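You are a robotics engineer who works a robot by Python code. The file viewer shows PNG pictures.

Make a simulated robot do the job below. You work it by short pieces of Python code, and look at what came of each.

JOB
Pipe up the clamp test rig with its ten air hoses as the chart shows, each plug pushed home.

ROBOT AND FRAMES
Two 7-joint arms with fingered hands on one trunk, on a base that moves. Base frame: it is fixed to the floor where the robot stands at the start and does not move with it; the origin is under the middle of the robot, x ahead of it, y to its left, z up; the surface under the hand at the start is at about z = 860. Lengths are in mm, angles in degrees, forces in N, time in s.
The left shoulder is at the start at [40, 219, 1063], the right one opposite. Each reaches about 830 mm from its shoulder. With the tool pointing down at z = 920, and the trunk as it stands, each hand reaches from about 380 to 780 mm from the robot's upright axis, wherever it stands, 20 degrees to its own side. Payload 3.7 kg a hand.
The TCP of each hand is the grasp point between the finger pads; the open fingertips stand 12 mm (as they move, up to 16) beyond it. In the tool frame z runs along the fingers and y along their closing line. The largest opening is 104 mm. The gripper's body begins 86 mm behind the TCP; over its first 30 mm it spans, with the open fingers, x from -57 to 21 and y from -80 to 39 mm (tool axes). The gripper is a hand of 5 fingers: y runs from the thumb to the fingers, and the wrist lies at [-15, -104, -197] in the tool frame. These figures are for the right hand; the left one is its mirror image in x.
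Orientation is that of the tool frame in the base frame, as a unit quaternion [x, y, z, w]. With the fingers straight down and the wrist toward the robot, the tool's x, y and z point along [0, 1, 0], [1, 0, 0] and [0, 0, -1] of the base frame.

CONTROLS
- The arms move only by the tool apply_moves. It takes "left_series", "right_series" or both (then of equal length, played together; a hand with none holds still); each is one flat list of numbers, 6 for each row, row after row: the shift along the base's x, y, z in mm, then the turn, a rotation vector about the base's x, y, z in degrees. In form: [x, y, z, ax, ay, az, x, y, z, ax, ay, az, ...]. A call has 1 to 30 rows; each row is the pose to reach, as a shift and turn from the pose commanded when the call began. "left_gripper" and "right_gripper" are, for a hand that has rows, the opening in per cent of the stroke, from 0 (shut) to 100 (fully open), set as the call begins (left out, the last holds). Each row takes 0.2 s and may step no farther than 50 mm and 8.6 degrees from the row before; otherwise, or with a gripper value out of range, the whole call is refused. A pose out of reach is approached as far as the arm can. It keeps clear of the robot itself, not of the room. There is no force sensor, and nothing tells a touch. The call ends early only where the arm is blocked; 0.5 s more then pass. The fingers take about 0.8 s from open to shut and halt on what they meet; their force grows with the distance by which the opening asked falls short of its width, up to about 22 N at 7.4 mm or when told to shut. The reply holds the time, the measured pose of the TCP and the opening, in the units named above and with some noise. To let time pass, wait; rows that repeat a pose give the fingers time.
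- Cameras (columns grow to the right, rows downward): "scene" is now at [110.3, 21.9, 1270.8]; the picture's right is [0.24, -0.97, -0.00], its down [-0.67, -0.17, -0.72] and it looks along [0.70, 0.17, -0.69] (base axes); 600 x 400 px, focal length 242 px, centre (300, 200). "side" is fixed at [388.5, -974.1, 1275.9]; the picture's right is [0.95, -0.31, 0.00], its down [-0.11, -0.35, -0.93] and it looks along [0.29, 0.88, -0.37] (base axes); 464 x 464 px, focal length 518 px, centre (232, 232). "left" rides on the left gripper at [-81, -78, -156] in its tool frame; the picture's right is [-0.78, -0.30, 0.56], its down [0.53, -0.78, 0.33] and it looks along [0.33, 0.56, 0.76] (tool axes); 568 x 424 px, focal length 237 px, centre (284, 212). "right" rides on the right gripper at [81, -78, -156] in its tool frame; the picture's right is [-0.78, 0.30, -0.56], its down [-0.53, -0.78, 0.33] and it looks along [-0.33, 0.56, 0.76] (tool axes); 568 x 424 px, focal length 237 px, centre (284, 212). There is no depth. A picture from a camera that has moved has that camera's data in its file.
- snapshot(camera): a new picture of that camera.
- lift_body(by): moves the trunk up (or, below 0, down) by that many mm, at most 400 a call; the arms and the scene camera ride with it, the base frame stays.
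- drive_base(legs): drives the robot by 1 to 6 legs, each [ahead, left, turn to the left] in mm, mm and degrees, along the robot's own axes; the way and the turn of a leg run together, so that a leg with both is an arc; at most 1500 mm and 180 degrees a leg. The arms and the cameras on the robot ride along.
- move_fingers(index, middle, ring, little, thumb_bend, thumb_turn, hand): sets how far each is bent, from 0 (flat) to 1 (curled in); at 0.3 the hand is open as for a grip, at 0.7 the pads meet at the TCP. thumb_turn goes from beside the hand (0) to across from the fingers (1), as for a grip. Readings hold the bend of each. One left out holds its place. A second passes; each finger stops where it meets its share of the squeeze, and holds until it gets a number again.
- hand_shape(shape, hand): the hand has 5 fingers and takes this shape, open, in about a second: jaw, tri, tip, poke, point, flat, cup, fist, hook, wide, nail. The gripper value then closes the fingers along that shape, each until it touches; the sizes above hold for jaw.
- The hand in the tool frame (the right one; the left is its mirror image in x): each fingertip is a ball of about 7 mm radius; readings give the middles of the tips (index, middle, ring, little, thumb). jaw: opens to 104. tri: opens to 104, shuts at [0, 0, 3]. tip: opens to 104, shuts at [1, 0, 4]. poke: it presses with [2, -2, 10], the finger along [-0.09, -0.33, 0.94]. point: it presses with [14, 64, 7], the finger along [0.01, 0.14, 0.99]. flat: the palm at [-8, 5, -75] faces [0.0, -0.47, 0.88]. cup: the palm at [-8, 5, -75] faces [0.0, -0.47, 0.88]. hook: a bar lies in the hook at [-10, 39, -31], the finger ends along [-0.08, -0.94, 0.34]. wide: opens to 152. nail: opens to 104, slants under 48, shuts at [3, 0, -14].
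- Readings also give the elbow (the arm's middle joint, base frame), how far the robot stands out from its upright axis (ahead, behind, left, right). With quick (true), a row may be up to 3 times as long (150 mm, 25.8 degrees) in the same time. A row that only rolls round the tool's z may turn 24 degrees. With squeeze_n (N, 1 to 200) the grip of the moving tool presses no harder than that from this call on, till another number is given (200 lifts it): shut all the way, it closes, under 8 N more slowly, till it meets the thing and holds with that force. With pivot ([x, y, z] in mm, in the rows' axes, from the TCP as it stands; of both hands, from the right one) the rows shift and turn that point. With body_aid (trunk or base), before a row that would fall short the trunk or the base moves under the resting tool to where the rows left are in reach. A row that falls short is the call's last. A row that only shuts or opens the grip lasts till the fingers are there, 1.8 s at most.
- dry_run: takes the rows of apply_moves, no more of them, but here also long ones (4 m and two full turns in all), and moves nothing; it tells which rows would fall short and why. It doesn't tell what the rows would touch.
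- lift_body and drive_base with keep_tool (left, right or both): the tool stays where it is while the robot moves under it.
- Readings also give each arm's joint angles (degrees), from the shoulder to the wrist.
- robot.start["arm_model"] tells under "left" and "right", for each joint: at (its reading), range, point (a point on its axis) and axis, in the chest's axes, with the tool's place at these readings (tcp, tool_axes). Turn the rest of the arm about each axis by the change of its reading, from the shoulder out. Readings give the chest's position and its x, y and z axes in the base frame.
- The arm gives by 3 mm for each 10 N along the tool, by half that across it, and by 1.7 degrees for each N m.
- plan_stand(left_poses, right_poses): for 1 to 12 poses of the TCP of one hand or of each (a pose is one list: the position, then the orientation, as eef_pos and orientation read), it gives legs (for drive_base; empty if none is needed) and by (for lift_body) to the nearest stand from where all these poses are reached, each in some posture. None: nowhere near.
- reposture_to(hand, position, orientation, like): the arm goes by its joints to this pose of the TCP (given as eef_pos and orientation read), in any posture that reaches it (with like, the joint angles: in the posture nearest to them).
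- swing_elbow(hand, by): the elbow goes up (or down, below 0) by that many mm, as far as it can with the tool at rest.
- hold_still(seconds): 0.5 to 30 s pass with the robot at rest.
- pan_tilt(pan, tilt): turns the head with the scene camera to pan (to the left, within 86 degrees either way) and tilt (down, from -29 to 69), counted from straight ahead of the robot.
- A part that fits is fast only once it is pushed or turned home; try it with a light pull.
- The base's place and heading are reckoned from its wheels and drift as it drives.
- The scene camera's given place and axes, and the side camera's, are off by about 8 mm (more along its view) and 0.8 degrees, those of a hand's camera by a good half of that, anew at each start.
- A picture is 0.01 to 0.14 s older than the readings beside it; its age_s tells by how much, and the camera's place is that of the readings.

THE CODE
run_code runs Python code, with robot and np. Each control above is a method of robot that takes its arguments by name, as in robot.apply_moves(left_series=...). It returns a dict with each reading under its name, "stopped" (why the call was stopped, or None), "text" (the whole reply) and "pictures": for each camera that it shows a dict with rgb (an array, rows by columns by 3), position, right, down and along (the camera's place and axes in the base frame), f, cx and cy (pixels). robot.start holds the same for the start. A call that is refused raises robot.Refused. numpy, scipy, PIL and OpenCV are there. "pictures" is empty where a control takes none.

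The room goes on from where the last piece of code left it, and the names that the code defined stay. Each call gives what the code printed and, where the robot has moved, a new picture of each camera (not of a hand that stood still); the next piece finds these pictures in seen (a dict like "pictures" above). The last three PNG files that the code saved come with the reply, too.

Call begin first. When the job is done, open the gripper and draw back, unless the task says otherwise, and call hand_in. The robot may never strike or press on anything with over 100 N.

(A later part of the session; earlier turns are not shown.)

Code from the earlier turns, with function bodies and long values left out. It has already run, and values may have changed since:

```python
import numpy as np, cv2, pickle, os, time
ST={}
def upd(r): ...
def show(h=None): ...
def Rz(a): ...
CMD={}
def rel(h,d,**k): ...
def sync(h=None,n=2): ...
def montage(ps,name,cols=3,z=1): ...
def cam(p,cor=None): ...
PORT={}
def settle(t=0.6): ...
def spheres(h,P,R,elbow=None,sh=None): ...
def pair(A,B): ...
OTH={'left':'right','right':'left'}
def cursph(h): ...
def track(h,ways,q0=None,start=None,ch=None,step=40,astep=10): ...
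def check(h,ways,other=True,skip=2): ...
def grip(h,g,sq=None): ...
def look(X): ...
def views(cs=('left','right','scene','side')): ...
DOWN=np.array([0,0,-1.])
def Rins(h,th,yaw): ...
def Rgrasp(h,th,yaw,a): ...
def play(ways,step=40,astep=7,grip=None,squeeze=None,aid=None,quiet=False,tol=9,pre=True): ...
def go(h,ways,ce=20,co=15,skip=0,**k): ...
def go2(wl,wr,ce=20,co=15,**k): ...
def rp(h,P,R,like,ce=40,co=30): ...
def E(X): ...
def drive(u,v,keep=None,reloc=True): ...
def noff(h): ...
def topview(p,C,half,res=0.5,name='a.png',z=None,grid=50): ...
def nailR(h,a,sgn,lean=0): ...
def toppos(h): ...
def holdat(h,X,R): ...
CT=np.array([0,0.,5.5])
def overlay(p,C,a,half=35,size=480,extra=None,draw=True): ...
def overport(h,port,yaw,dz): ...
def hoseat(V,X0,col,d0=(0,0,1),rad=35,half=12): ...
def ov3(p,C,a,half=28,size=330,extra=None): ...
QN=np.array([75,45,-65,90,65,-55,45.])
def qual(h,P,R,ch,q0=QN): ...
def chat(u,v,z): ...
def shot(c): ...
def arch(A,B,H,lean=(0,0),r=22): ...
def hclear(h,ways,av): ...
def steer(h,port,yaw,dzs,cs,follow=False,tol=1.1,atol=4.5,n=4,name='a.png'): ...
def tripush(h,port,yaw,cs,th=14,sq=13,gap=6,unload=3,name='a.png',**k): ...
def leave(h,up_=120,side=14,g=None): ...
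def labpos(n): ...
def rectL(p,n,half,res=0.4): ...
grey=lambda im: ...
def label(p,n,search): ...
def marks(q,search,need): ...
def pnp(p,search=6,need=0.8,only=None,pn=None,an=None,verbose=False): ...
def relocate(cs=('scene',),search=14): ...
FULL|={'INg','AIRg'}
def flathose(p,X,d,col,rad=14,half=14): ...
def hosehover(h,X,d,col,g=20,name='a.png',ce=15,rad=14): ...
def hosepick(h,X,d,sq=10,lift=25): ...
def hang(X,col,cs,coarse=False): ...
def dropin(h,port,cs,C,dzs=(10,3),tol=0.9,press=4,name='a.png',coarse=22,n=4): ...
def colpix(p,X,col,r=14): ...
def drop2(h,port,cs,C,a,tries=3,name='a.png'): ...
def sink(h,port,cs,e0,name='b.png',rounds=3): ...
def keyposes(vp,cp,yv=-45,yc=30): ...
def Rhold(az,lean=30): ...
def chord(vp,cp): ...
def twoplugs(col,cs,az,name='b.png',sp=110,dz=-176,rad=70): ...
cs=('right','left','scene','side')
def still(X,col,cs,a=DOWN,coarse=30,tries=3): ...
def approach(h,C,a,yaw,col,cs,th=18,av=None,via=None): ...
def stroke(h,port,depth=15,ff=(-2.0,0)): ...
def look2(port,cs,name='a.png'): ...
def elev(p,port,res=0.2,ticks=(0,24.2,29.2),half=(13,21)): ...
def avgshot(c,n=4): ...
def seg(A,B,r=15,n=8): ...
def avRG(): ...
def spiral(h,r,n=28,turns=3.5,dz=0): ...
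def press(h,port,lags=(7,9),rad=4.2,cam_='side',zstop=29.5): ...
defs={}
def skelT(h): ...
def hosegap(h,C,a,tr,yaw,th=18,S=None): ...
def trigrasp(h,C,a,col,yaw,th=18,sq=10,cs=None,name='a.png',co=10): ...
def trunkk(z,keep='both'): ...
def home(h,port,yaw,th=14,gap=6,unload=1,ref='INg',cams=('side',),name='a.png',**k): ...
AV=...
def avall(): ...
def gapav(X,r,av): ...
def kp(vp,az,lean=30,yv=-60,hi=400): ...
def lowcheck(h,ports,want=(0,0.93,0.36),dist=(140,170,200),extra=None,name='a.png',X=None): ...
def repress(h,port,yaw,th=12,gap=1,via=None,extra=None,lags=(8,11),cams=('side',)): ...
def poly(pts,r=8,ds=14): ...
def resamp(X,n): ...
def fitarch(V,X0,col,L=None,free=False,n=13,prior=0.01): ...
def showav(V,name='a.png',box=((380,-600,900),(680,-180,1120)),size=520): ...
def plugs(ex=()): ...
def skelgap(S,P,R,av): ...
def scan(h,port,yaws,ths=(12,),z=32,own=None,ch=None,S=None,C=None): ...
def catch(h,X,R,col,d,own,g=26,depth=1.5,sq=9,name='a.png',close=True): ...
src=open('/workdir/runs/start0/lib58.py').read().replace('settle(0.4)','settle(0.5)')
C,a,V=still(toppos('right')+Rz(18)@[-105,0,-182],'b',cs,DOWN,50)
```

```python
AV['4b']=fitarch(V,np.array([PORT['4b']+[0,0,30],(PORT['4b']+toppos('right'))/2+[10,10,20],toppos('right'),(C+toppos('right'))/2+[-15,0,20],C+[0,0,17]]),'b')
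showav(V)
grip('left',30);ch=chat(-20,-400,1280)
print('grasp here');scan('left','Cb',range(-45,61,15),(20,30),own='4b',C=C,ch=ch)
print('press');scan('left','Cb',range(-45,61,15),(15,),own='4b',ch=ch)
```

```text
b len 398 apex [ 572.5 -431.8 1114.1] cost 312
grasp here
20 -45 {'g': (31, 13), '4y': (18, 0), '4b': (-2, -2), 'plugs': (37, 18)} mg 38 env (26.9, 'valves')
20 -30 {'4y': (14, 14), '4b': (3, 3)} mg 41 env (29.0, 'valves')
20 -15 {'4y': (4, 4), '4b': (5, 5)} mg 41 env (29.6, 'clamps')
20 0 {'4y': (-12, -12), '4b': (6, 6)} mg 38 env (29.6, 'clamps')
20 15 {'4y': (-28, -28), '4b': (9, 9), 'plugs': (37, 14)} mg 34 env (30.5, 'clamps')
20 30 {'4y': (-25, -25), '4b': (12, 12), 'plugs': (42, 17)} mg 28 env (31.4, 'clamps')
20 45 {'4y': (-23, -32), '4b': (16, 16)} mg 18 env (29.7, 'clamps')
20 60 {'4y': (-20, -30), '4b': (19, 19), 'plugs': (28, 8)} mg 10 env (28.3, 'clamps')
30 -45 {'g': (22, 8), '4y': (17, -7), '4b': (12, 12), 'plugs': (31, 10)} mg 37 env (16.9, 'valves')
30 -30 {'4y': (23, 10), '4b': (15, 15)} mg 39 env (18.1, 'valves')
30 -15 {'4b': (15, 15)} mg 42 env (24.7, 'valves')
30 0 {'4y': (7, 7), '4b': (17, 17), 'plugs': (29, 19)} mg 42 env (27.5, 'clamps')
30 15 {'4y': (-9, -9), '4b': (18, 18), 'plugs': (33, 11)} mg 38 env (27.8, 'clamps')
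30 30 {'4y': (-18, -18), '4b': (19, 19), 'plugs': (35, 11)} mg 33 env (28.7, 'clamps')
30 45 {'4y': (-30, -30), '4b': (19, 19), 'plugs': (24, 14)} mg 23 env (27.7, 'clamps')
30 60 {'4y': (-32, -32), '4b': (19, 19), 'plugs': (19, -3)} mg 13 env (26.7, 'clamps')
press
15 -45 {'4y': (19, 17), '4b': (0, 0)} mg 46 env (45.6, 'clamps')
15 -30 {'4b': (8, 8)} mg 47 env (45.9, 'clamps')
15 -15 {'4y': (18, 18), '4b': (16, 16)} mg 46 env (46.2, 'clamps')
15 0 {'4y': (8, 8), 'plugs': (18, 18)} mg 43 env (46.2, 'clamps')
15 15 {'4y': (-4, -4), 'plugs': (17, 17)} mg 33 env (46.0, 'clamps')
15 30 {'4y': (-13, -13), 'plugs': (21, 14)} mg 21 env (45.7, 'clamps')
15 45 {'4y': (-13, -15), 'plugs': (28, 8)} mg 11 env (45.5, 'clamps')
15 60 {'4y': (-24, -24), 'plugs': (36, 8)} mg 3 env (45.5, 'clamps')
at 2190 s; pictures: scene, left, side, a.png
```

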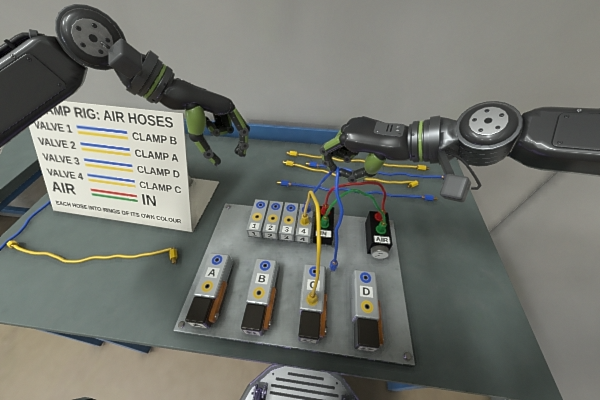

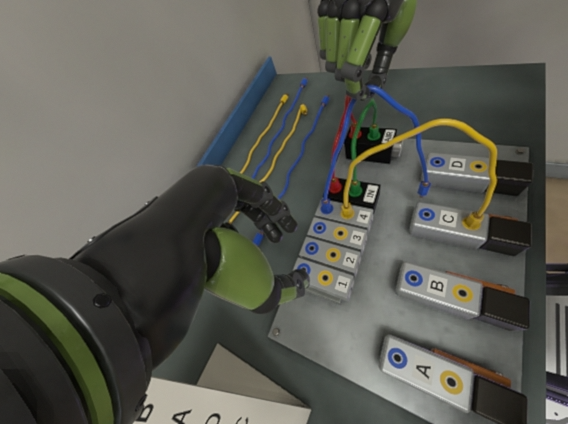

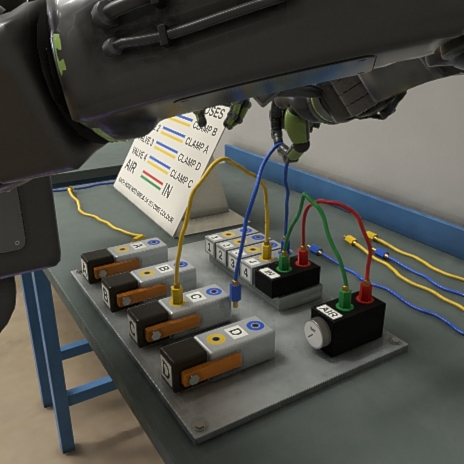

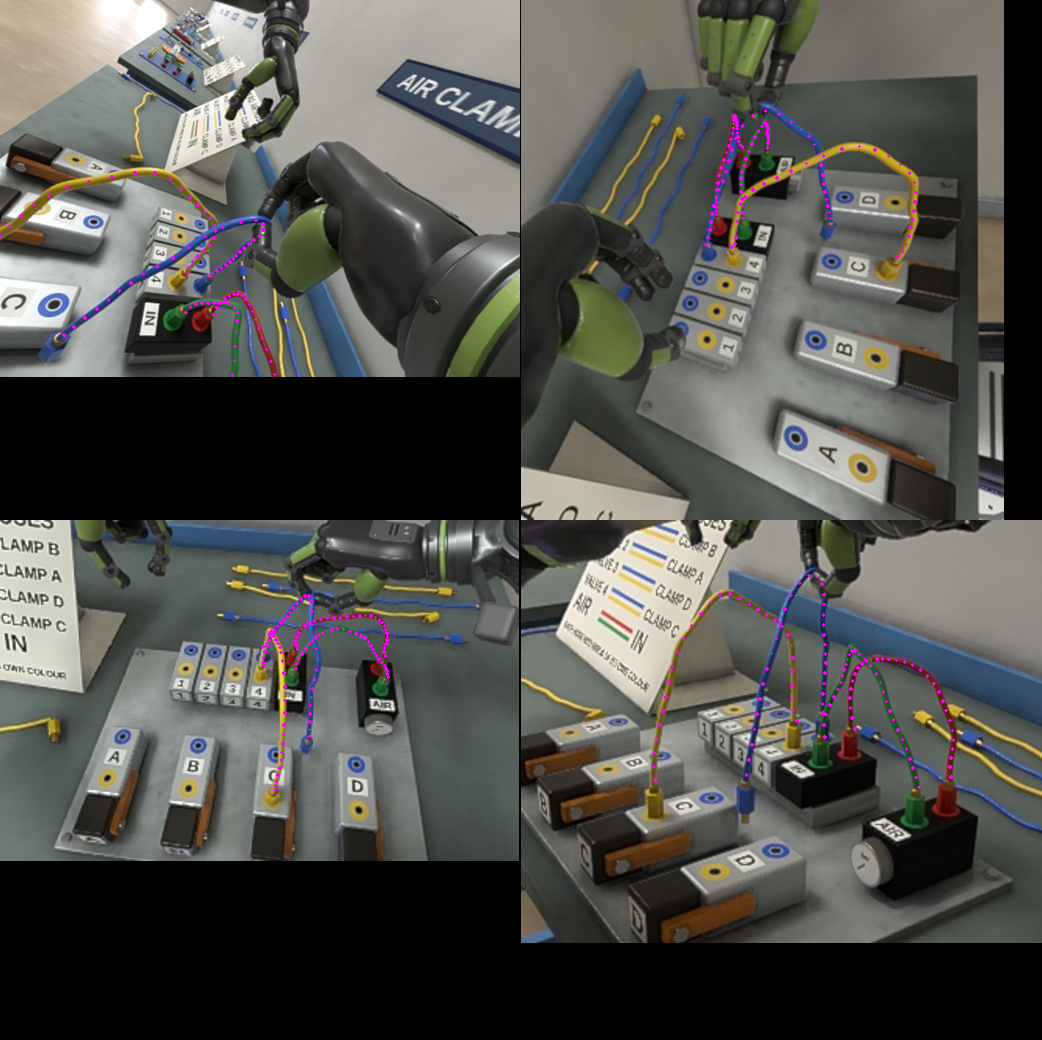

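```python
trunkk(1280,'right');drive(-10,-410,keep='right');show();print(toppos('right'),ST['right_fingertips'])
p=lowcheck('left',['Cy'],want=(0.1,0.95,0.28),dist=(110,140,170))
```

```text
rig at [-1.65, 26.45, 0.0, 2.1] marks 19 rms 0.04 base [  -9.7 -407.7    0. ]
left T [ 438.1 -192.2 1124.9] z [-0.22, -0.22, -0.95] y [0.71, -0.7, -0.0] open 32.1 q [81.7, 60.7, -63.9, 102.6, 108.9, -73.2, 0.1] elb [ 183.4   89.8 1213.5]
right T [ 588.3 -420.3 1104.5] z [0.1, 0.49, -0.87] y [0.18, 0.85, 0.5] open 0.2 q [98.3, 35.0, -105.4, 73.1, 163.5, -40.3, -74.7] elb [ 321.  -777.4 1262.3]
[ 582.5 -429.  1114.4] [[4.7, 4.9, -12.8], [-9.1, -2.2, -58.8], [-25.0, -4.7, -65.2], [-37.6, -5.1, -70.5], [3.2, -11.9, -14.1]]
view left (75, -15, -60, (0.75, 0.1), 170) off 16 P [ 512.7 -408.   983. ] {'env': np.float64(28.0), 'oth': np.float64(82.0), 'mg': np.float64(32.0), 'el': array([200., -67., 989.])}
hose clearance 13.5
at 2202 s; pictures: scene, right, left, side, a.png
```

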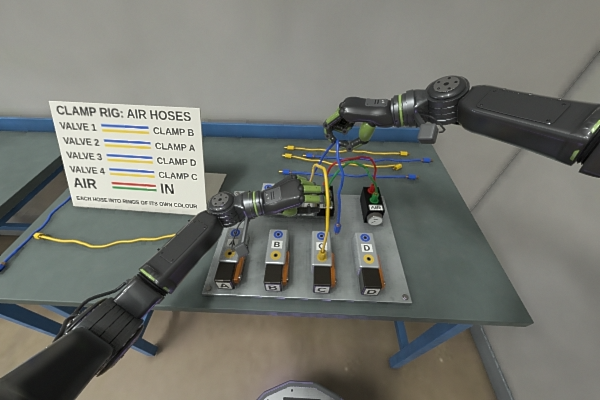

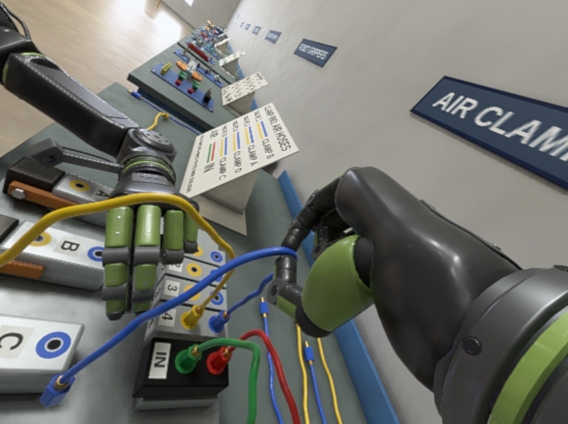

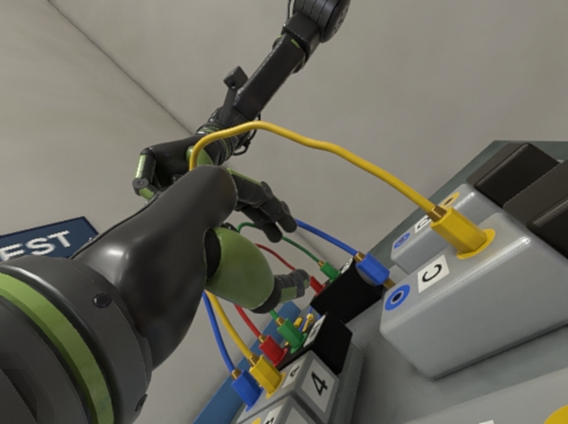

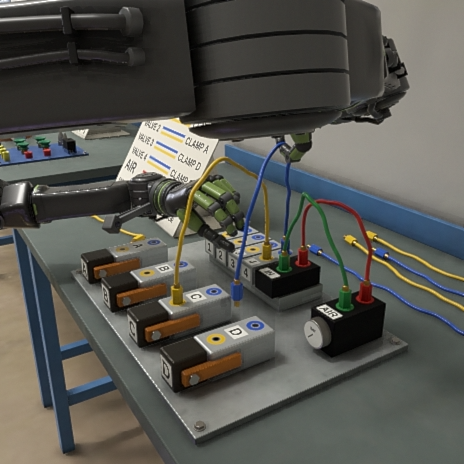

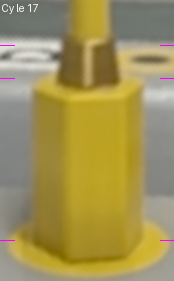

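```python
pC=p;montage([elev(p,k,0.1) for k in('Cy','4y','4b','INg','INr')],'a.png',5)
```

```text
at 2202 s; pictures: a.png
```

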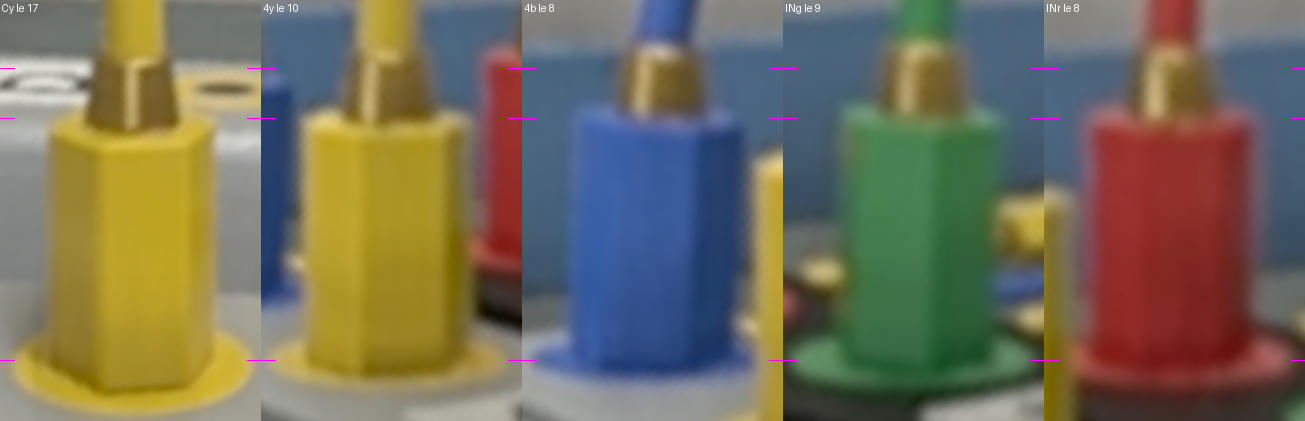

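```python
P,R=CMD['left'];go('left',[(P-R[:,2]*70+[0,0,10],R),(P-R[:,2]*110+[0,0,70],R)],ce=10)
yaw=-15;port='Cb'
C,a,V=still(C,'b',cs,DOWN,25)
R=Rins('left',25,yaw);via=[(C-R@CT+R@[110,0,-70],R)]
C,a,V=approach('left',C,a,yaw,'b',cs,th=25,av=avall(),via=via)
C,a=trigrasp('left',C,a,'b',yaw,th=25,cs=cs,name='b.png')
```

```text
plug [ 494.2 -453.4  920.1] axis [-0.01, -0.01, -1.0] fit 0.47 n392/32 ['right', 'left', 'scene', 'side']
hose clearance 21.5 pair at grasp (79.5, (13, 1))
left ikerr 0.0 env (-3.2, 'clamps', 1) other (82.8, (4, 0)) q [ 65.4  29.5 -83.5  95.   51.7 -45.1  63.6] elb [ 281.6  -33.9 1111.3]
env -3.2 other 82.8 body 185 margin 49
Traceback (most recent call last):
  File "code243", line 5, in <module>
    C,a,V=approach('left',C,a,yaw,'b',cs,th=25,av=avall(),via=via)
          ~~~~~~~~^^^^^^^^^^^^^^^^^^^^^^^^^^^^^^^^^^^^^^^^^^^^^^^^
RuntimeError: path not clear
at 2204 s; pictures: scene, left, side
```

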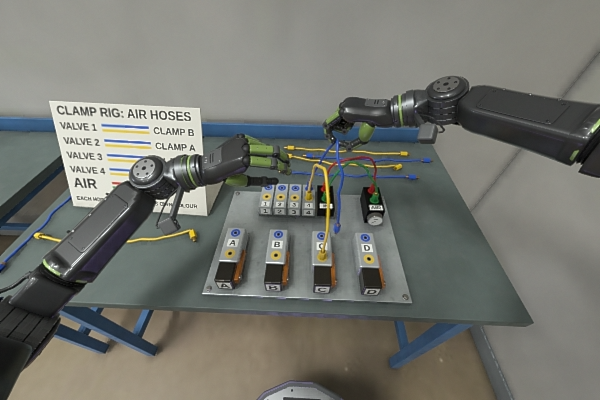

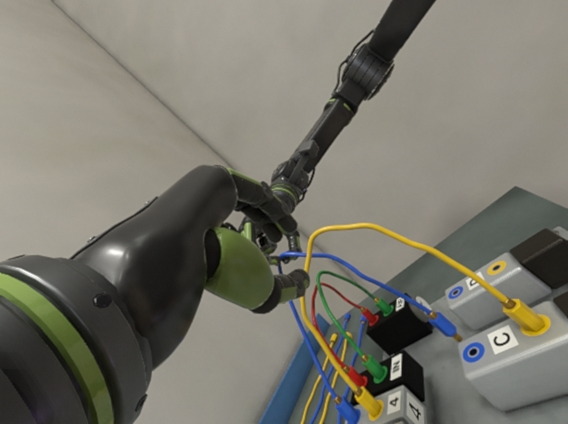

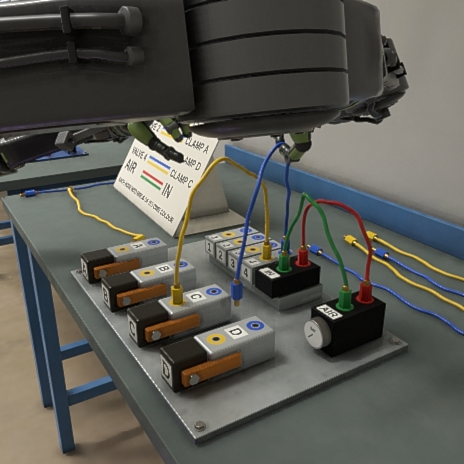

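```python
src='''
def hdir(h,R):
    d=R@[1 if h=='left' else -1,0,0];d[2]=0;return d/np.linalg.norm(d)
def approach(h,C,a,yaw,col,cs,th=18,av=None,via=None,far=(95,50),near=(48,10),g=32):
    R=Rgrasp(h,th,yaw,a);P=C-R@CT;d=hdir(h,R)
    w=(via or [])+[(P+d*far[0]+[0,0,far[1]],R),(P+d*near[0]+[0,0,near[1]],R)]
    if av is not None:
        c=hclear(h,w,av);print('hose clearance',c,end=' ')
        if c<-6: raise RuntimeError('path touches hose')
    print('pair at grasp',pair(spheres(h,P,R),cursph(OTH[h])))
    go(h,w,ce=8,co=8,grip=g);settle(1)
    return still(C,col,cs,a,20)
'''
s57=open('/workdir/runs/start0/lib57.py').read()
i=s57.index('def trigrasp');j=s57.index('def trunkk')
src+=s57[i:j].replace("(C-R@CT+R@[sg*30,0,-5],R)","(C-R@CT+hdir(h,R)*26+[0,0,2],R)")
open('/workdir/runs/start0/lib59.py','w').write(src);exec(src)
C,a,V=approach('left',C,a,yaw,'b',cs,th=25,av=avall(),far=(120,70))
C,a=trigrasp('left',C,a,'b',yaw,th=25,cs=cs,name='b.png')
```

```text
hose clearance 19.6 pair at grasp (79.5, (13, 1))
plug [ 495.4 -453.4  920.3] axis [-0.0, -0.01, -1.0] fit 0.35 n349/40 ['right', 'left', 'scene', 'side']
left c [-0.2 -2.   3.2] th 25.8 ph -0.4 open 33.7 tips y [ 24.   22.6 -24.8] rings [5, 4, 10, 9] fit 0.35 n336 sd [0.2 0.3]
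left c [-0.4  2.   6.7] th 25.9 ph 0.1 open 33.7 tips y [ 24.   22.6 -24.8] rings [5, 4, 10, 8] fit 0.35 n337 sd [0.3 0.3]
left c [ 0.2 -2.   5.8] th 16.7 ph -6.7 open 8.9 tips y [  8.4   8.7 -13.4] rings [6, 4, 10, 10] fit 0.27 n181 sd [0.5 0.5]
at 2217 s; pictures: scene, left, side, b.png
```

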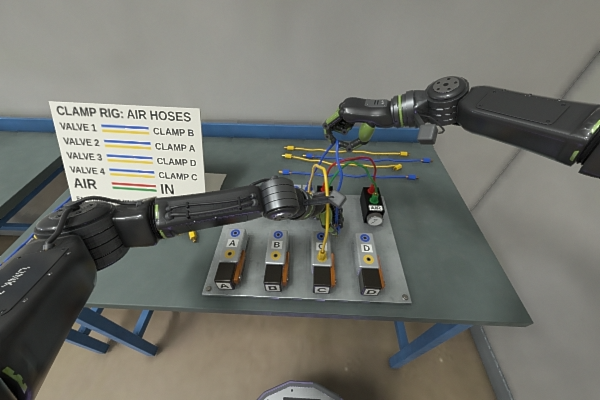

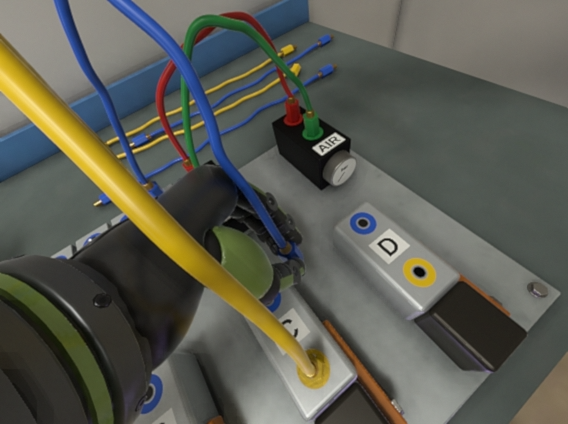

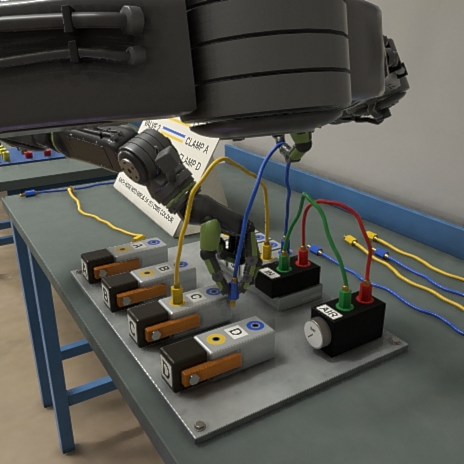

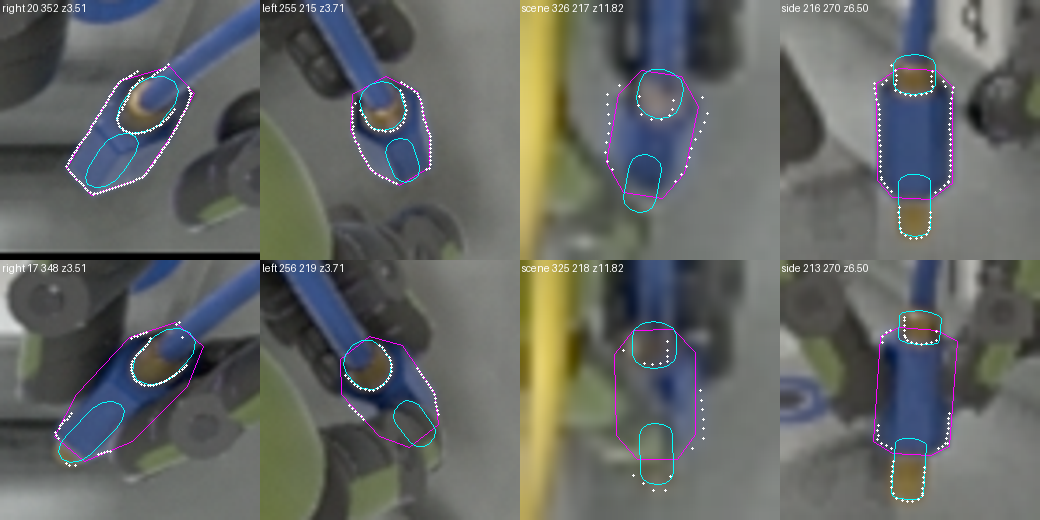

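```python
yaw=-16;P,R=CMD['left'];Pr,Rr=CMD['right']
w=overport('left',port,yaw,15);S=skelT('left');print('gap yellow',skelgap(S,*w,AV['4y']))
go2([(P+[0,3,26],R),w],[(Pr+[-3,-2,-3],Rr),(Pr+[-12,-8,-10],Rr)],ce=4,step=12);settle()
e,V=steer('left',port,yaw,[9,3],cs)
```

```text
gap yellow 21.593975512108194
tip-port [-0.7  1.8 13.5] tilt 1.1 c [ 0.4 -2.7  5.8] th 18 ph -6 fit 0.48 n126 lag [-1.6  1.3 -0.1] [8, 6, 11, 12]
tip-port [-1.1 -2.   9. ] tilt 1.3 c [ 1.6 -2.4  6. ] th 16 ph -6 fit 0.37 n102 lag [-2.4  0.5 -1.2] [8, 6, 11, 12]
tip-port [0.  1.2 2.4] tilt 0.5 c [ 1.7 -0.8  6. ] th 16 ph -6 fit 0.35 n105 lag [-3.9  0.8 -1. ] [8, 6, 12, 12]
tip-port [1.1 0.7 3.7] tilt 2.0 c [ 0.5 -1.4  5.2] th 19 ph -5 fit 0.32 n102 lag [-2.1  0.1 -1.2] [8, 6, 12, 11]
tip-port [ 0.4 -1.2  3. ] tilt 1.2 c [ 0.1 -1.5  5.8] th 15 ph -7 fit 0.30 n111 lag [-1.2  0.3 -1.2] [8, 6, 12, 12]
=> e [ 0.7 -0.8  3. ] tilt 0.3
at 2224 s; pictures: scene, right, left, side, a.png
```

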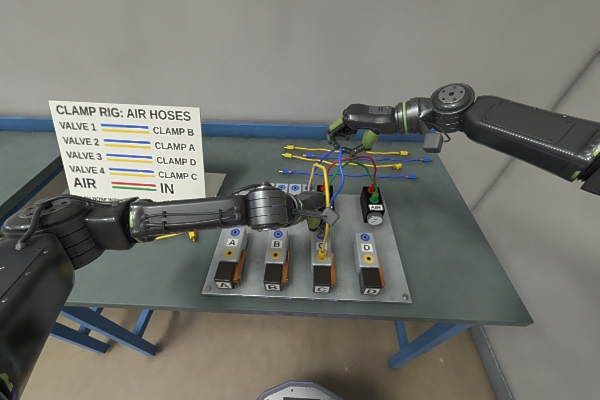

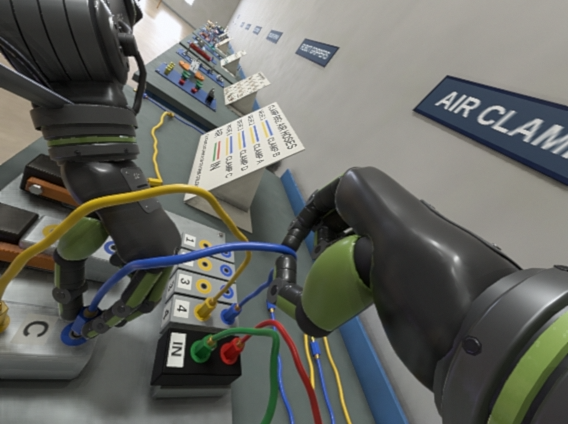

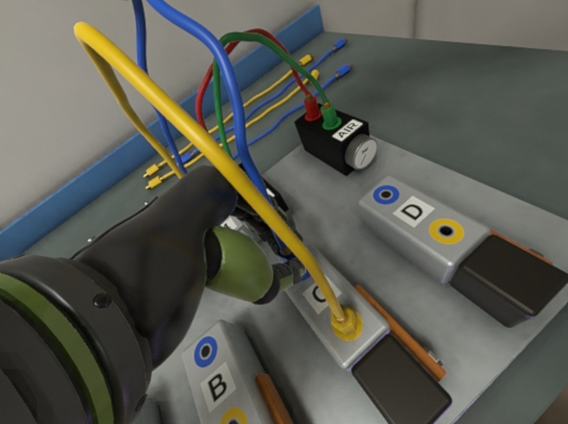

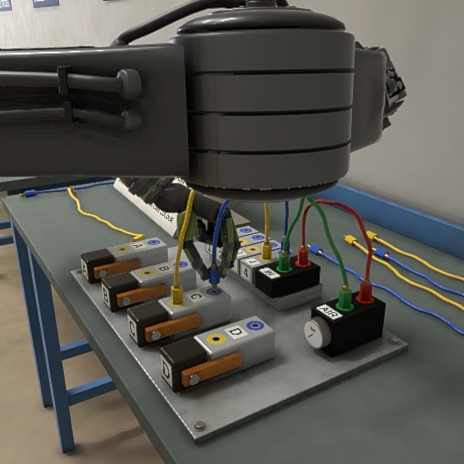

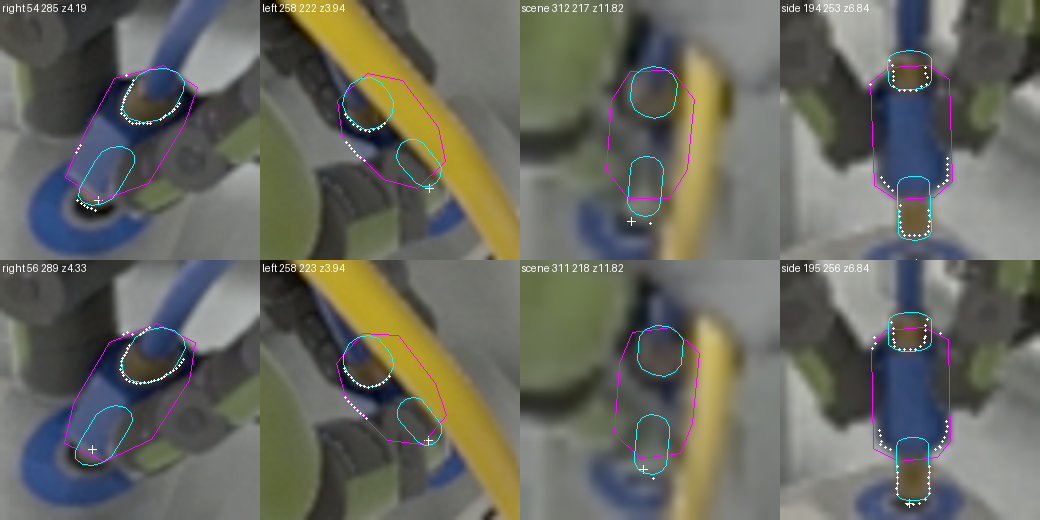

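```python
e=sink('left',port,cs,e)
if e[2]<-3.5 and np.linalg.norm(e[:2])<2.8: home('left',port,yaw,th=15,gap=12+e[2],cams=('side',),ref='Cy',lags=(7,9,11),zstop=29.6)
```

```text
[-0.6 -0.9 -2.6] lag 1.4 | [ 1.5  0.9 -8.2] lag -0.7
tip-port [-0.2 -0.4 -6.5] tilt 3.6 c [-0.7 -1.9  4.2] th 13 ph -8 fit 0.34 n110 lag [-0.7  0.7 -1.5] [9, 6, 12, 12]
c[1.8 0.8] z36.2 | p lag8 z35.9 r10.7 c[ 0.1 -0.5] | w lag7 z32.8 r10.1 c[0.8 1.9] | p lag9 z32.5 r10.4 c[ 2.3 -0.3] | w lag7 z30.0 r10.4 c[ 0.9 -0.5] | p lag10 z28.9 r10.3 c[0.5 0.1]
at 2265 s; pictures: scene, left, side, b.png, a.png
```

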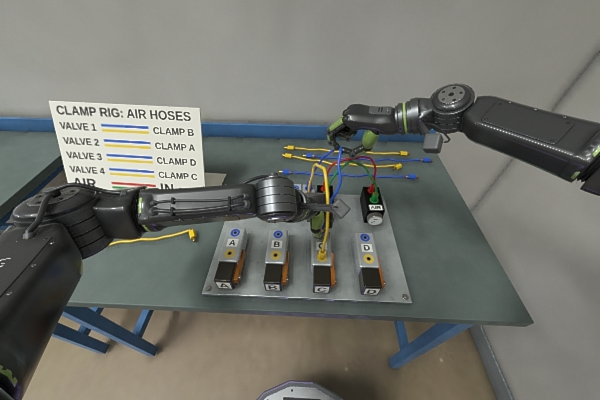

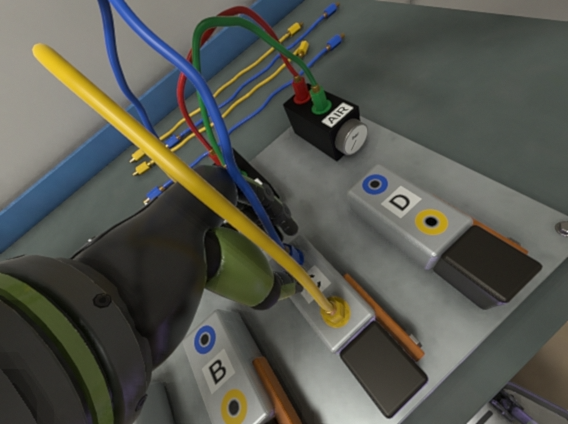

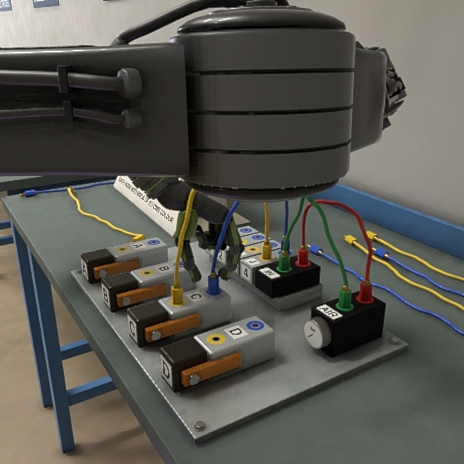

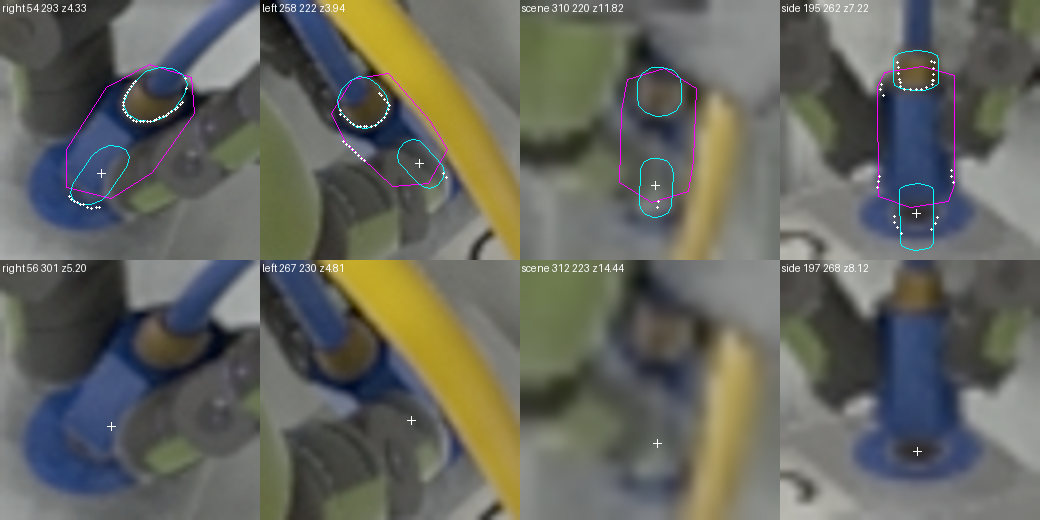

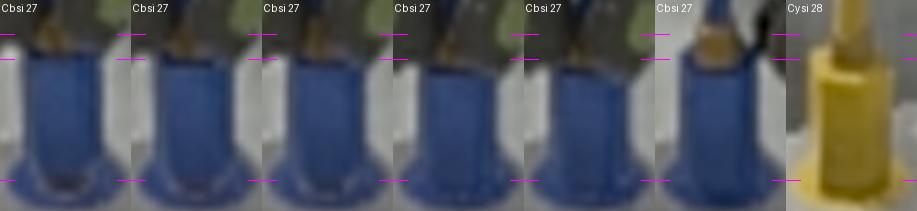

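```python
src='''
def backout(h,far=(110,60)):
    P,R=CMD[h];d=hdir(h,R)
    play({h:[(P+d*30+[0,0,6],R),(P+d*far[0]+[0,0,far[1]],R)]},step=15)
def letgo(h,g=34,back=45):
    grip(h,g);settle(0.6);P,R=CMD[h];play({h:[(P-R[:,2]*back,R)]},step=10)
'''
open('/workdir/runs/start0/lib59.py','a').write(src);exec(src)
FULL.add('Cb');backout('left');letgo('right');rel('right',[0,-50,50]);settle(1);sync()
V=views(cs);AV['4b']=fitarch(V,arch(PORT['4b']+[0,0,30],PORT['Cb']+[0,0,30],165,(0,-25))[:,:3],'b');AV['4y']=fitarch(V,AV['4y'],'y');showav(V,'b.png')
p=lowcheck('left',['Cb','Cy'],want=(0.0,0.96,0.28),dist=(110,140,170));montage([elev(p,k,0.1) for k in('Cb','Cy','4y','4b')],'a.png',5)
```

```text
b len 397 apex [ 558.8 -401.8 1107.4] cost 801
y len 452 apex [ 496.  -407.1 1098.9] cost 465
view left (60, -15, -60, (0.75, 0.1), 170) off 24 P [ 566.8 -380.7  983. ] {'env': np.float64(28.0), 'oth': np.float64(172.0), 'mg': np.float64(58.0), 'el': array([ 237.,  -12., 1065.])}
hose clearance 6.7
at 2278 s; pictures: scene, right, left, side, b.png, a.png
```

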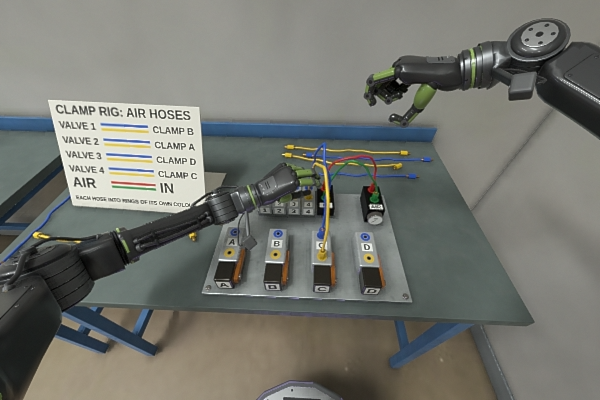

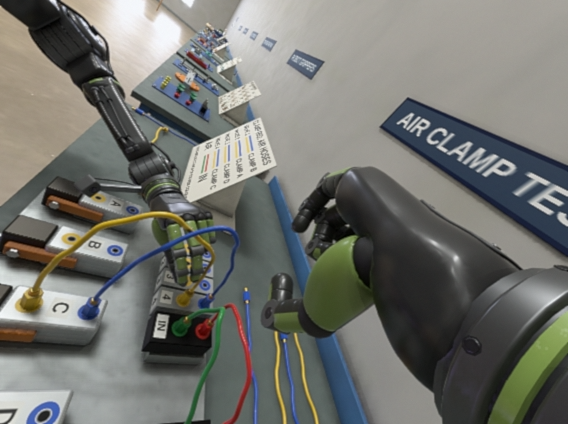

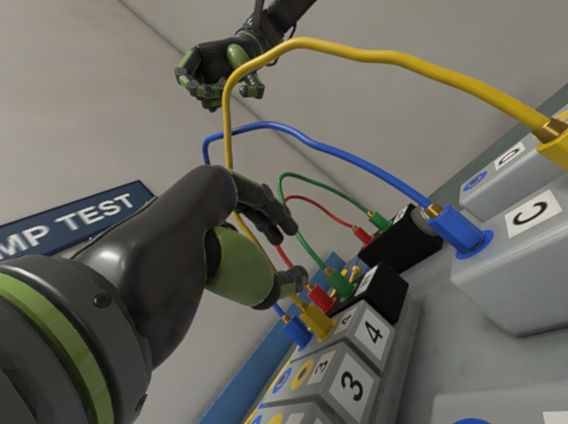

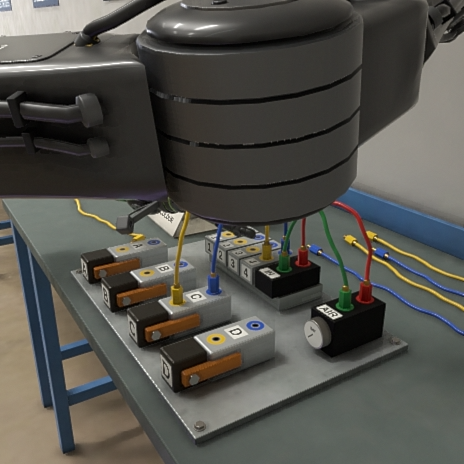

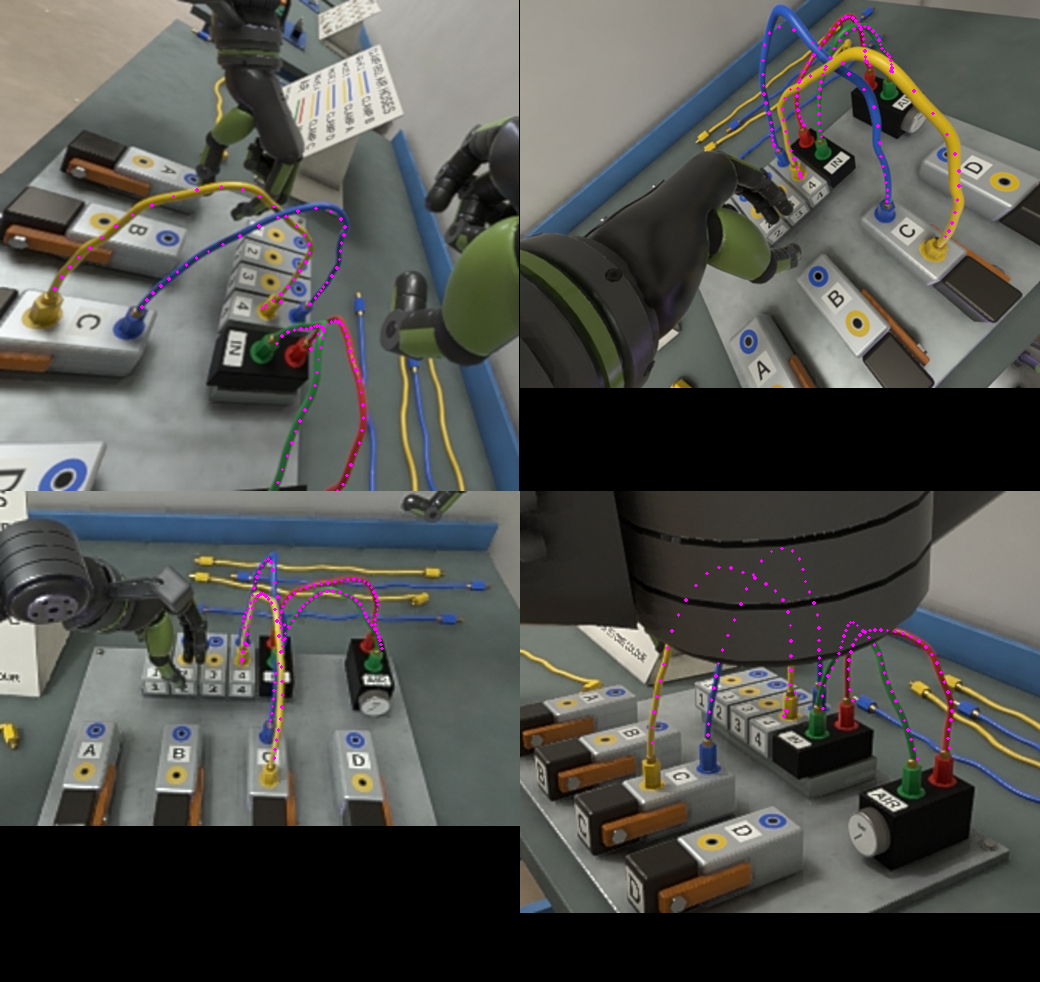

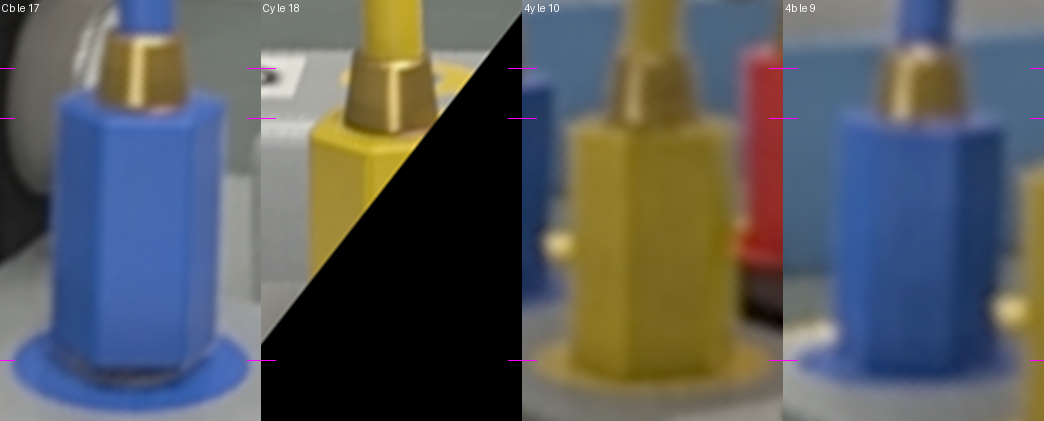

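```python
src=defs['press'][1].replace("CMD[h][0]+[0,0,lag+1]","CMD[h][0]+[0,0,max(lag-3.5,0)]")
open('/workdir/runs/start0/lib60.py','w').write(src);exec(src)
VW=(CMD['left'][0].copy(),CMD['left'][1].copy())
P,R=VW;go('left',[(P-R[:,2]*70+[0,0,10],R),(P-R[:,2]*100+[0,0,50],R)],ce=10)
s57=open('/workdir/runs/start0/lib57.py').read();i=s57.index('def repress');j=len(s57)
src=s57[i:].replace("d=Rp@[sg,0,0]","d=hdir(h,Rp)").replace("(X+d*50-Rp[:,2]*60+[0,0,10],Rp),(X+d*30+[0,0,10],Rp)","(X+d*far[0]+[0,0,far[1]],Rp),(X+d*35+[0,0,8],Rp)").replace("cams=('side',)):","cams=('side',),far=(110,60),zstop=29.5):").replace("lags=lags)","lags=lags,zstop=zstop)").replace("print('hose clearance',hclear(h,w,av))","c=hclear(h,w,av);print('hose clearance',c)\n    if c<-8: raise RuntimeError('path touches hose')")
open('/workdir/runs/start0/lib60.py','a').write('\n'+src);exec(src)
repress('left','Cb',-16,th=14,gap=2,lags=(8,10),zstop=28)
backout('left');go('left',[(P-R[:,2]*70+[0,0,10],R),VW],ce=10);settle(0.8);p=avgshot('left')
montage([elev(p,k,0.1) for k in('Cb','Cy','4y','4b')],'a.png',5)
```

```text
hose clearance 27.1
c[-0.4 -0.3] z35.3 | p lag7 z33.4 r9.1 c[2.1 0.1] | w lag5 z31.3 r9.8 c[-1.5  0.7] | p lag11 z32.1 r9.0 c[-0.1 -0.4] | w lag9 z28.8 r8.1 c[ 1.4 -1. ]
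at 2319 s; pictures: scene, side, b.png, a.png
```

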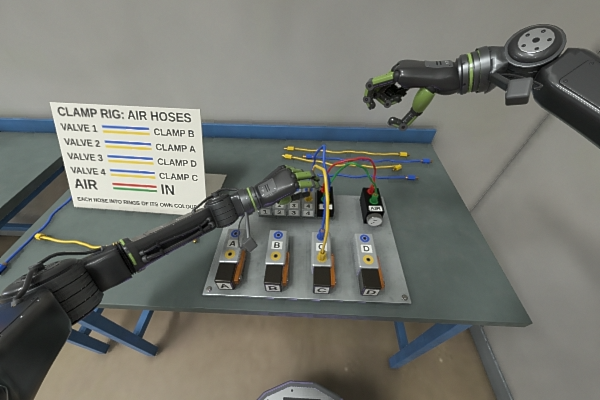

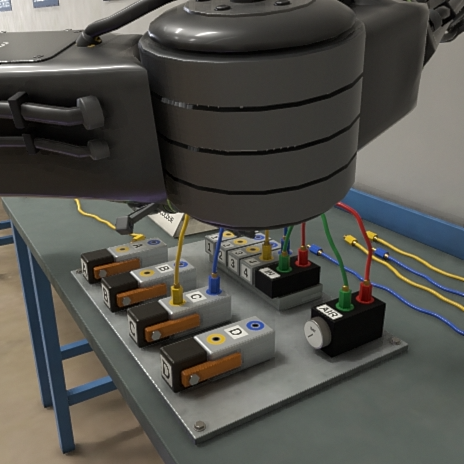

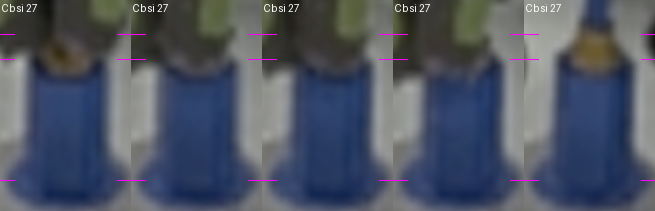

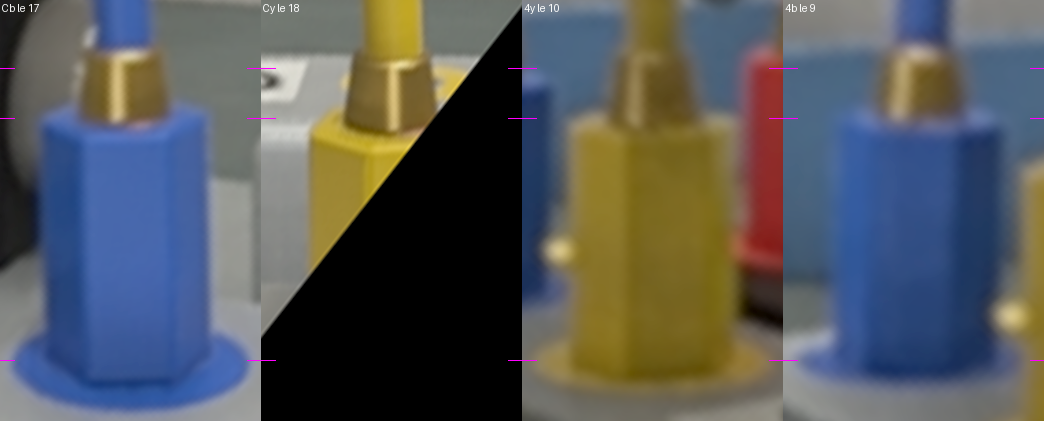

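```python
P,R=CMD['left'];go('left',[(P-R[:,2]*70+[0,0,10],R),(P-R[:,2]*110+[0,0,90],R),([400,-220,1250],Rins('left',25,-30))],ce=10)
upd(robot.swing_elbow(hand='right',by=120));sync()
V=views(cs)
AV['4y']=fitarch(V,np.array([PORT['4y']+[0,0,30],(592,-380,1030),(550,-392,1082),(497,-408,1100),(445,-418,1050),PORT['Cy']+[0,0,30]]),'y',L=402)
AV['4b']=fitarch(V,np.array([PORT['4b']+[0,0,30],(632,-380,1040),(580,-400,1115),(530,-415,1075),(495,-420,1000),PORT['Cb']+[0,0,30]]),'b',L=402);showav(V,'b.png')
go('right',([440,-600,1260],nailR('right',[0,1,0],1)),grip=20)
drive(-10,290,reloc=False);look(E([480,250,860]));settle();show()
p=cam(shot('scene'));topview(p,[540,200],(330,260),0.7,'a.png')
```

```text
left ikerr 18.8 env (51.0, 'clamps', 16) other (175.2, (0, 0)) q [ 157.7   50.  -146.   103.1  -21.7   52.2  171. ] elb [ 111.8   52.6 1423.5]
Traceback (most recent call last):
  File "code249", line 1, in <module>
    P,R=CMD['left'];go('left',[(P-R[:,2]*70+[0,0,10],R),(P-R[:,2]*110+[0,0,90],R),([400,-220,1250],Rins('left',25,-30))],ce=10)
                    ~~^^^^^^^^^^^^^^^^^^^^^^^^^^^^^^^^^^^^^^^^^^^^^^^^^^^^^^^^^^^^^^^^^^^^^^^^^^^^^^^^^^^^^^^^^^^^^^^^^^^^^^^^^
RuntimeError: path not clear
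at 2319 s; pictures: none, as the robot has not moved
```

```python
P,R=CMD['left'];ws=[(P-R[:,2]*70+[0,0,10],R),(P-R[:,2]*100+[0,0,50],R),(np.array([470,-280,1060.]),Rins('left',22,-30)),(np.array([440,-220,1250.]),Rins('left',22,-35))]
check('left',ws);print(hclear('left',ws,avall()));go('left',ws,ce=10)
upd(robot.swing_elbow(hand='right',by=120));sync()
V=views(cs)
AV['4y']=fitarch(V,np.array([PORT['4y']+[0,0,30],(592,-380,1030),(550,-392,1082),(497,-408,1100),(445,-418,1050),PORT['Cy']+[0,0,30]]),'y',L=402)
AV['4b']=fitarch(V,np.array([PORT['4b']+[0,0,30],(632,-380,1040),(580,-400,1115),(530,-415,1075),(495,-420,1000),PORT['Cb']+[0,0,30]]),'b',L=402);showav(V,'b.png')
go('right',([460,-600,1250],nailR('right',[0,1,0],1)),grip=20);show()
drive(-10,290,reloc=False);look(E([480,250,860]));settle();show()
p=cam(shot('scene'));topview(p,[540,200],(330,260),0.7,'a.png')
```

```text
left ikerr 2.3 env (51.0, 'clamps', 16) other (180.8, (3, 0)) q [ 152.5   45.2 -142.6   96.6  -23.6   53.1  170.1] elb [ 138.2   34.4 1431.8]
19.8
left ikerr 2.3 env (51.0, 'clamps', 16) other (180.8, (3, 0)) q [ 152.5   45.2 -142.6   96.6  -23.6   53.1  170.1] elb [ 138.2   34.4 1431.8]
Traceback (most recent call last):
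  File "code250", line 2, in <module>
    check('left',ws);print(hclear('left',ws,avall()));go('left',ws,ce=10)
                                                      ~~^^^^^^^^^^^^^^^^^
RuntimeError: path not clear
at 2319 s; pictures: none, as the robot has not moved
```

```python
show('left');print(QN)
for t in track('left',ws): print(np.round(t[0]),np.round(t[2]),round(t[3],1))
```

```text
left T [ 566.9 -379.7  982.5] z [0.55, -0.69, -0.48] y [0.05, -0.54, 0.84] open 26.5 q [47.9, 33.7, -67.4, 79.1, 1.7, 28.6, 39.7] elb [ 229.   -16.5 1055.2]
[ 75.  45. -65.  90.  65. -55.  45.]
[ 548. -357. 1005.] [ 48.  40. -67.  86.   2.  27.  42.] 0.0
[ 529. -333. 1027.] [ 48.  46. -66.  93.   3.  26.  43.] 0.0
[ 520. -322. 1054.] [ 50.  50. -67.  98.   4.  24.  46.] 0.0
[ 512. -312. 1081.] [ 53.  54. -67. 102.   5.  23.  49.] 0.0
[ 507. -308. 1079.] [ 61.  57. -75. 106.   4.  15.  59.] 0.0
[ 502. -304. 1076.] [ 73.  60. -88. 110.   4.   8.  70.] 0.0
[ 496. -300. 1073.] [  90.   59. -105.  112.    5.    4.   80.] 0.0
[ 491. -296. 1071.] [ 106.   56. -122.  113.   10.    1.   89.] 0.0
[ 486. -292. 1068.] [ 119.   50. -136.  113.   16.    2.   97.] 0.0
[ 481. -288. 1065.] [ 128.   42. -146.  112.   16.    5.  109.] 0.0
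[ 475. -284. 1063.] [ 130.   40. -146.  109.  -27.   10.  161.] 0.0
[ 470. -280. 1060.] [ 130.   37. -146.  106.  -30.   19.  171.] 2.3
[ 465. -270. 1092.] [ 135.   39. -146.  106.  -29.   24.  171.] 1.6
[ 460. -260. 1123.] [ 140.   41. -146.  106.  -28.   29.  171.] 0.6
[ 455. -250. 1155.] [ 144.   43. -146.  105.  -27.   35.  171.] 0.0
[ 450. -240. 1187.] [ 147.   44. -145.  103.  -26.   41.  171.] 0.0
[ 445. -230. 1218.] [ 150.   45. -144.  100.  -25.   47.  170.] 0.0
[ 440. -220. 1250.] [ 152.   45. -143.   97.  -24.   53.  170.] 0.0
at 2319 s; pictures: none, as the robot has not moved
```

```python
go('left',ws[:2]+[(np.array([500,-230,1230.]),R)],ce=10);sync()
rp('left',[440,-200,1260],Rins('left',22,-35),QN)
upd(robot.swing_elbow(hand='right',by=120));sync()
V=views(cs)
AV['4y']=fitarch(V,np.array([PORT['4y']+[0,0,30],(592,-380,1030),(550,-392,1082),(497,-408,1100),(445,-418,1050),PORT['Cy']+[0,0,30]]),'y',L=402)
AV['4b']=fitarch(V,np.array([PORT['4b']+[0,0,30],(632,-380,1040),(580,-400,1115),(530,-415,1075),(495,-420,1000),PORT['Cb']+[0,0,30]]),'b',L=402);showav(V,'b.png')
go('right',([460,-600,1250],nailR('right',[0,1,0],1)),grip=20);show()
drive(-10,290,reloc=False);look(E([480,250,860]));settle();show()
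p=cam(shot('scene'));topview(p,[540,200],(330,260),0.7,'a.png')
```

```text
repost [ 93.8  53.1 -55.2  93.9 109.6 -87.2  17.6] 0.0 (197.5, 240.3)
left T [ 440.  -201.1 1259.6] z [-0.21, -0.31, -0.93] y [0.82, -0.58, 0.0] open 26.5 q [96.4, 54.7, -59.3, 94.9, 111.5, -84.9, 17.1] elb [ 206.6   72.6 1267.1]
y len 401 apex [ 500.3 -405.3 1100. ] cost 290
b len 404 apex [ 564.2 -403.4 1113.1] cost 449
left T [ 441.1 -201.1 1260.1] z [-0.21, -0.31, -0.93] y [0.82, -0.58, 0.0] open 26.5 q [97.4, 54.7, -60.4, 94.4, 112.0, -84.7, 16.8] elb [ 210.3   71.6 1268.4]
right T [ 459.4 -599.9 1250.2] z [0.0, 0.0, -1.0] y [1.0, -0.0, 0.0] open 21.1 q [146.9, 50.7, -117.4, 112.4, 96.3, -75.8, 60.1] elb [ 186.4 -852.2 1408.2]
left T [ 406.6  496.  1260. ] z [-0.21, -0.31, -0.93] y [0.83, -0.56, 0.0] open 26.5 q [97.4, 54.7, -60.4, 94.4, 112.0, -84.7, 16.8] elb [ 171.1  764.1 1267.8]
right T [ 432.1   96.5 1251.4] z [0.0, 0.0, -1.0] y [1.0, 0.02, 0.0] open 21.1 q [146.9, 50.8, -117.5, 112.4, 96.3, -75.8, 60.0] elb [ 160.1 -162.6 1407.7]
at 2340 s; pictures: scene, right, left, side, b.png, a.png
```

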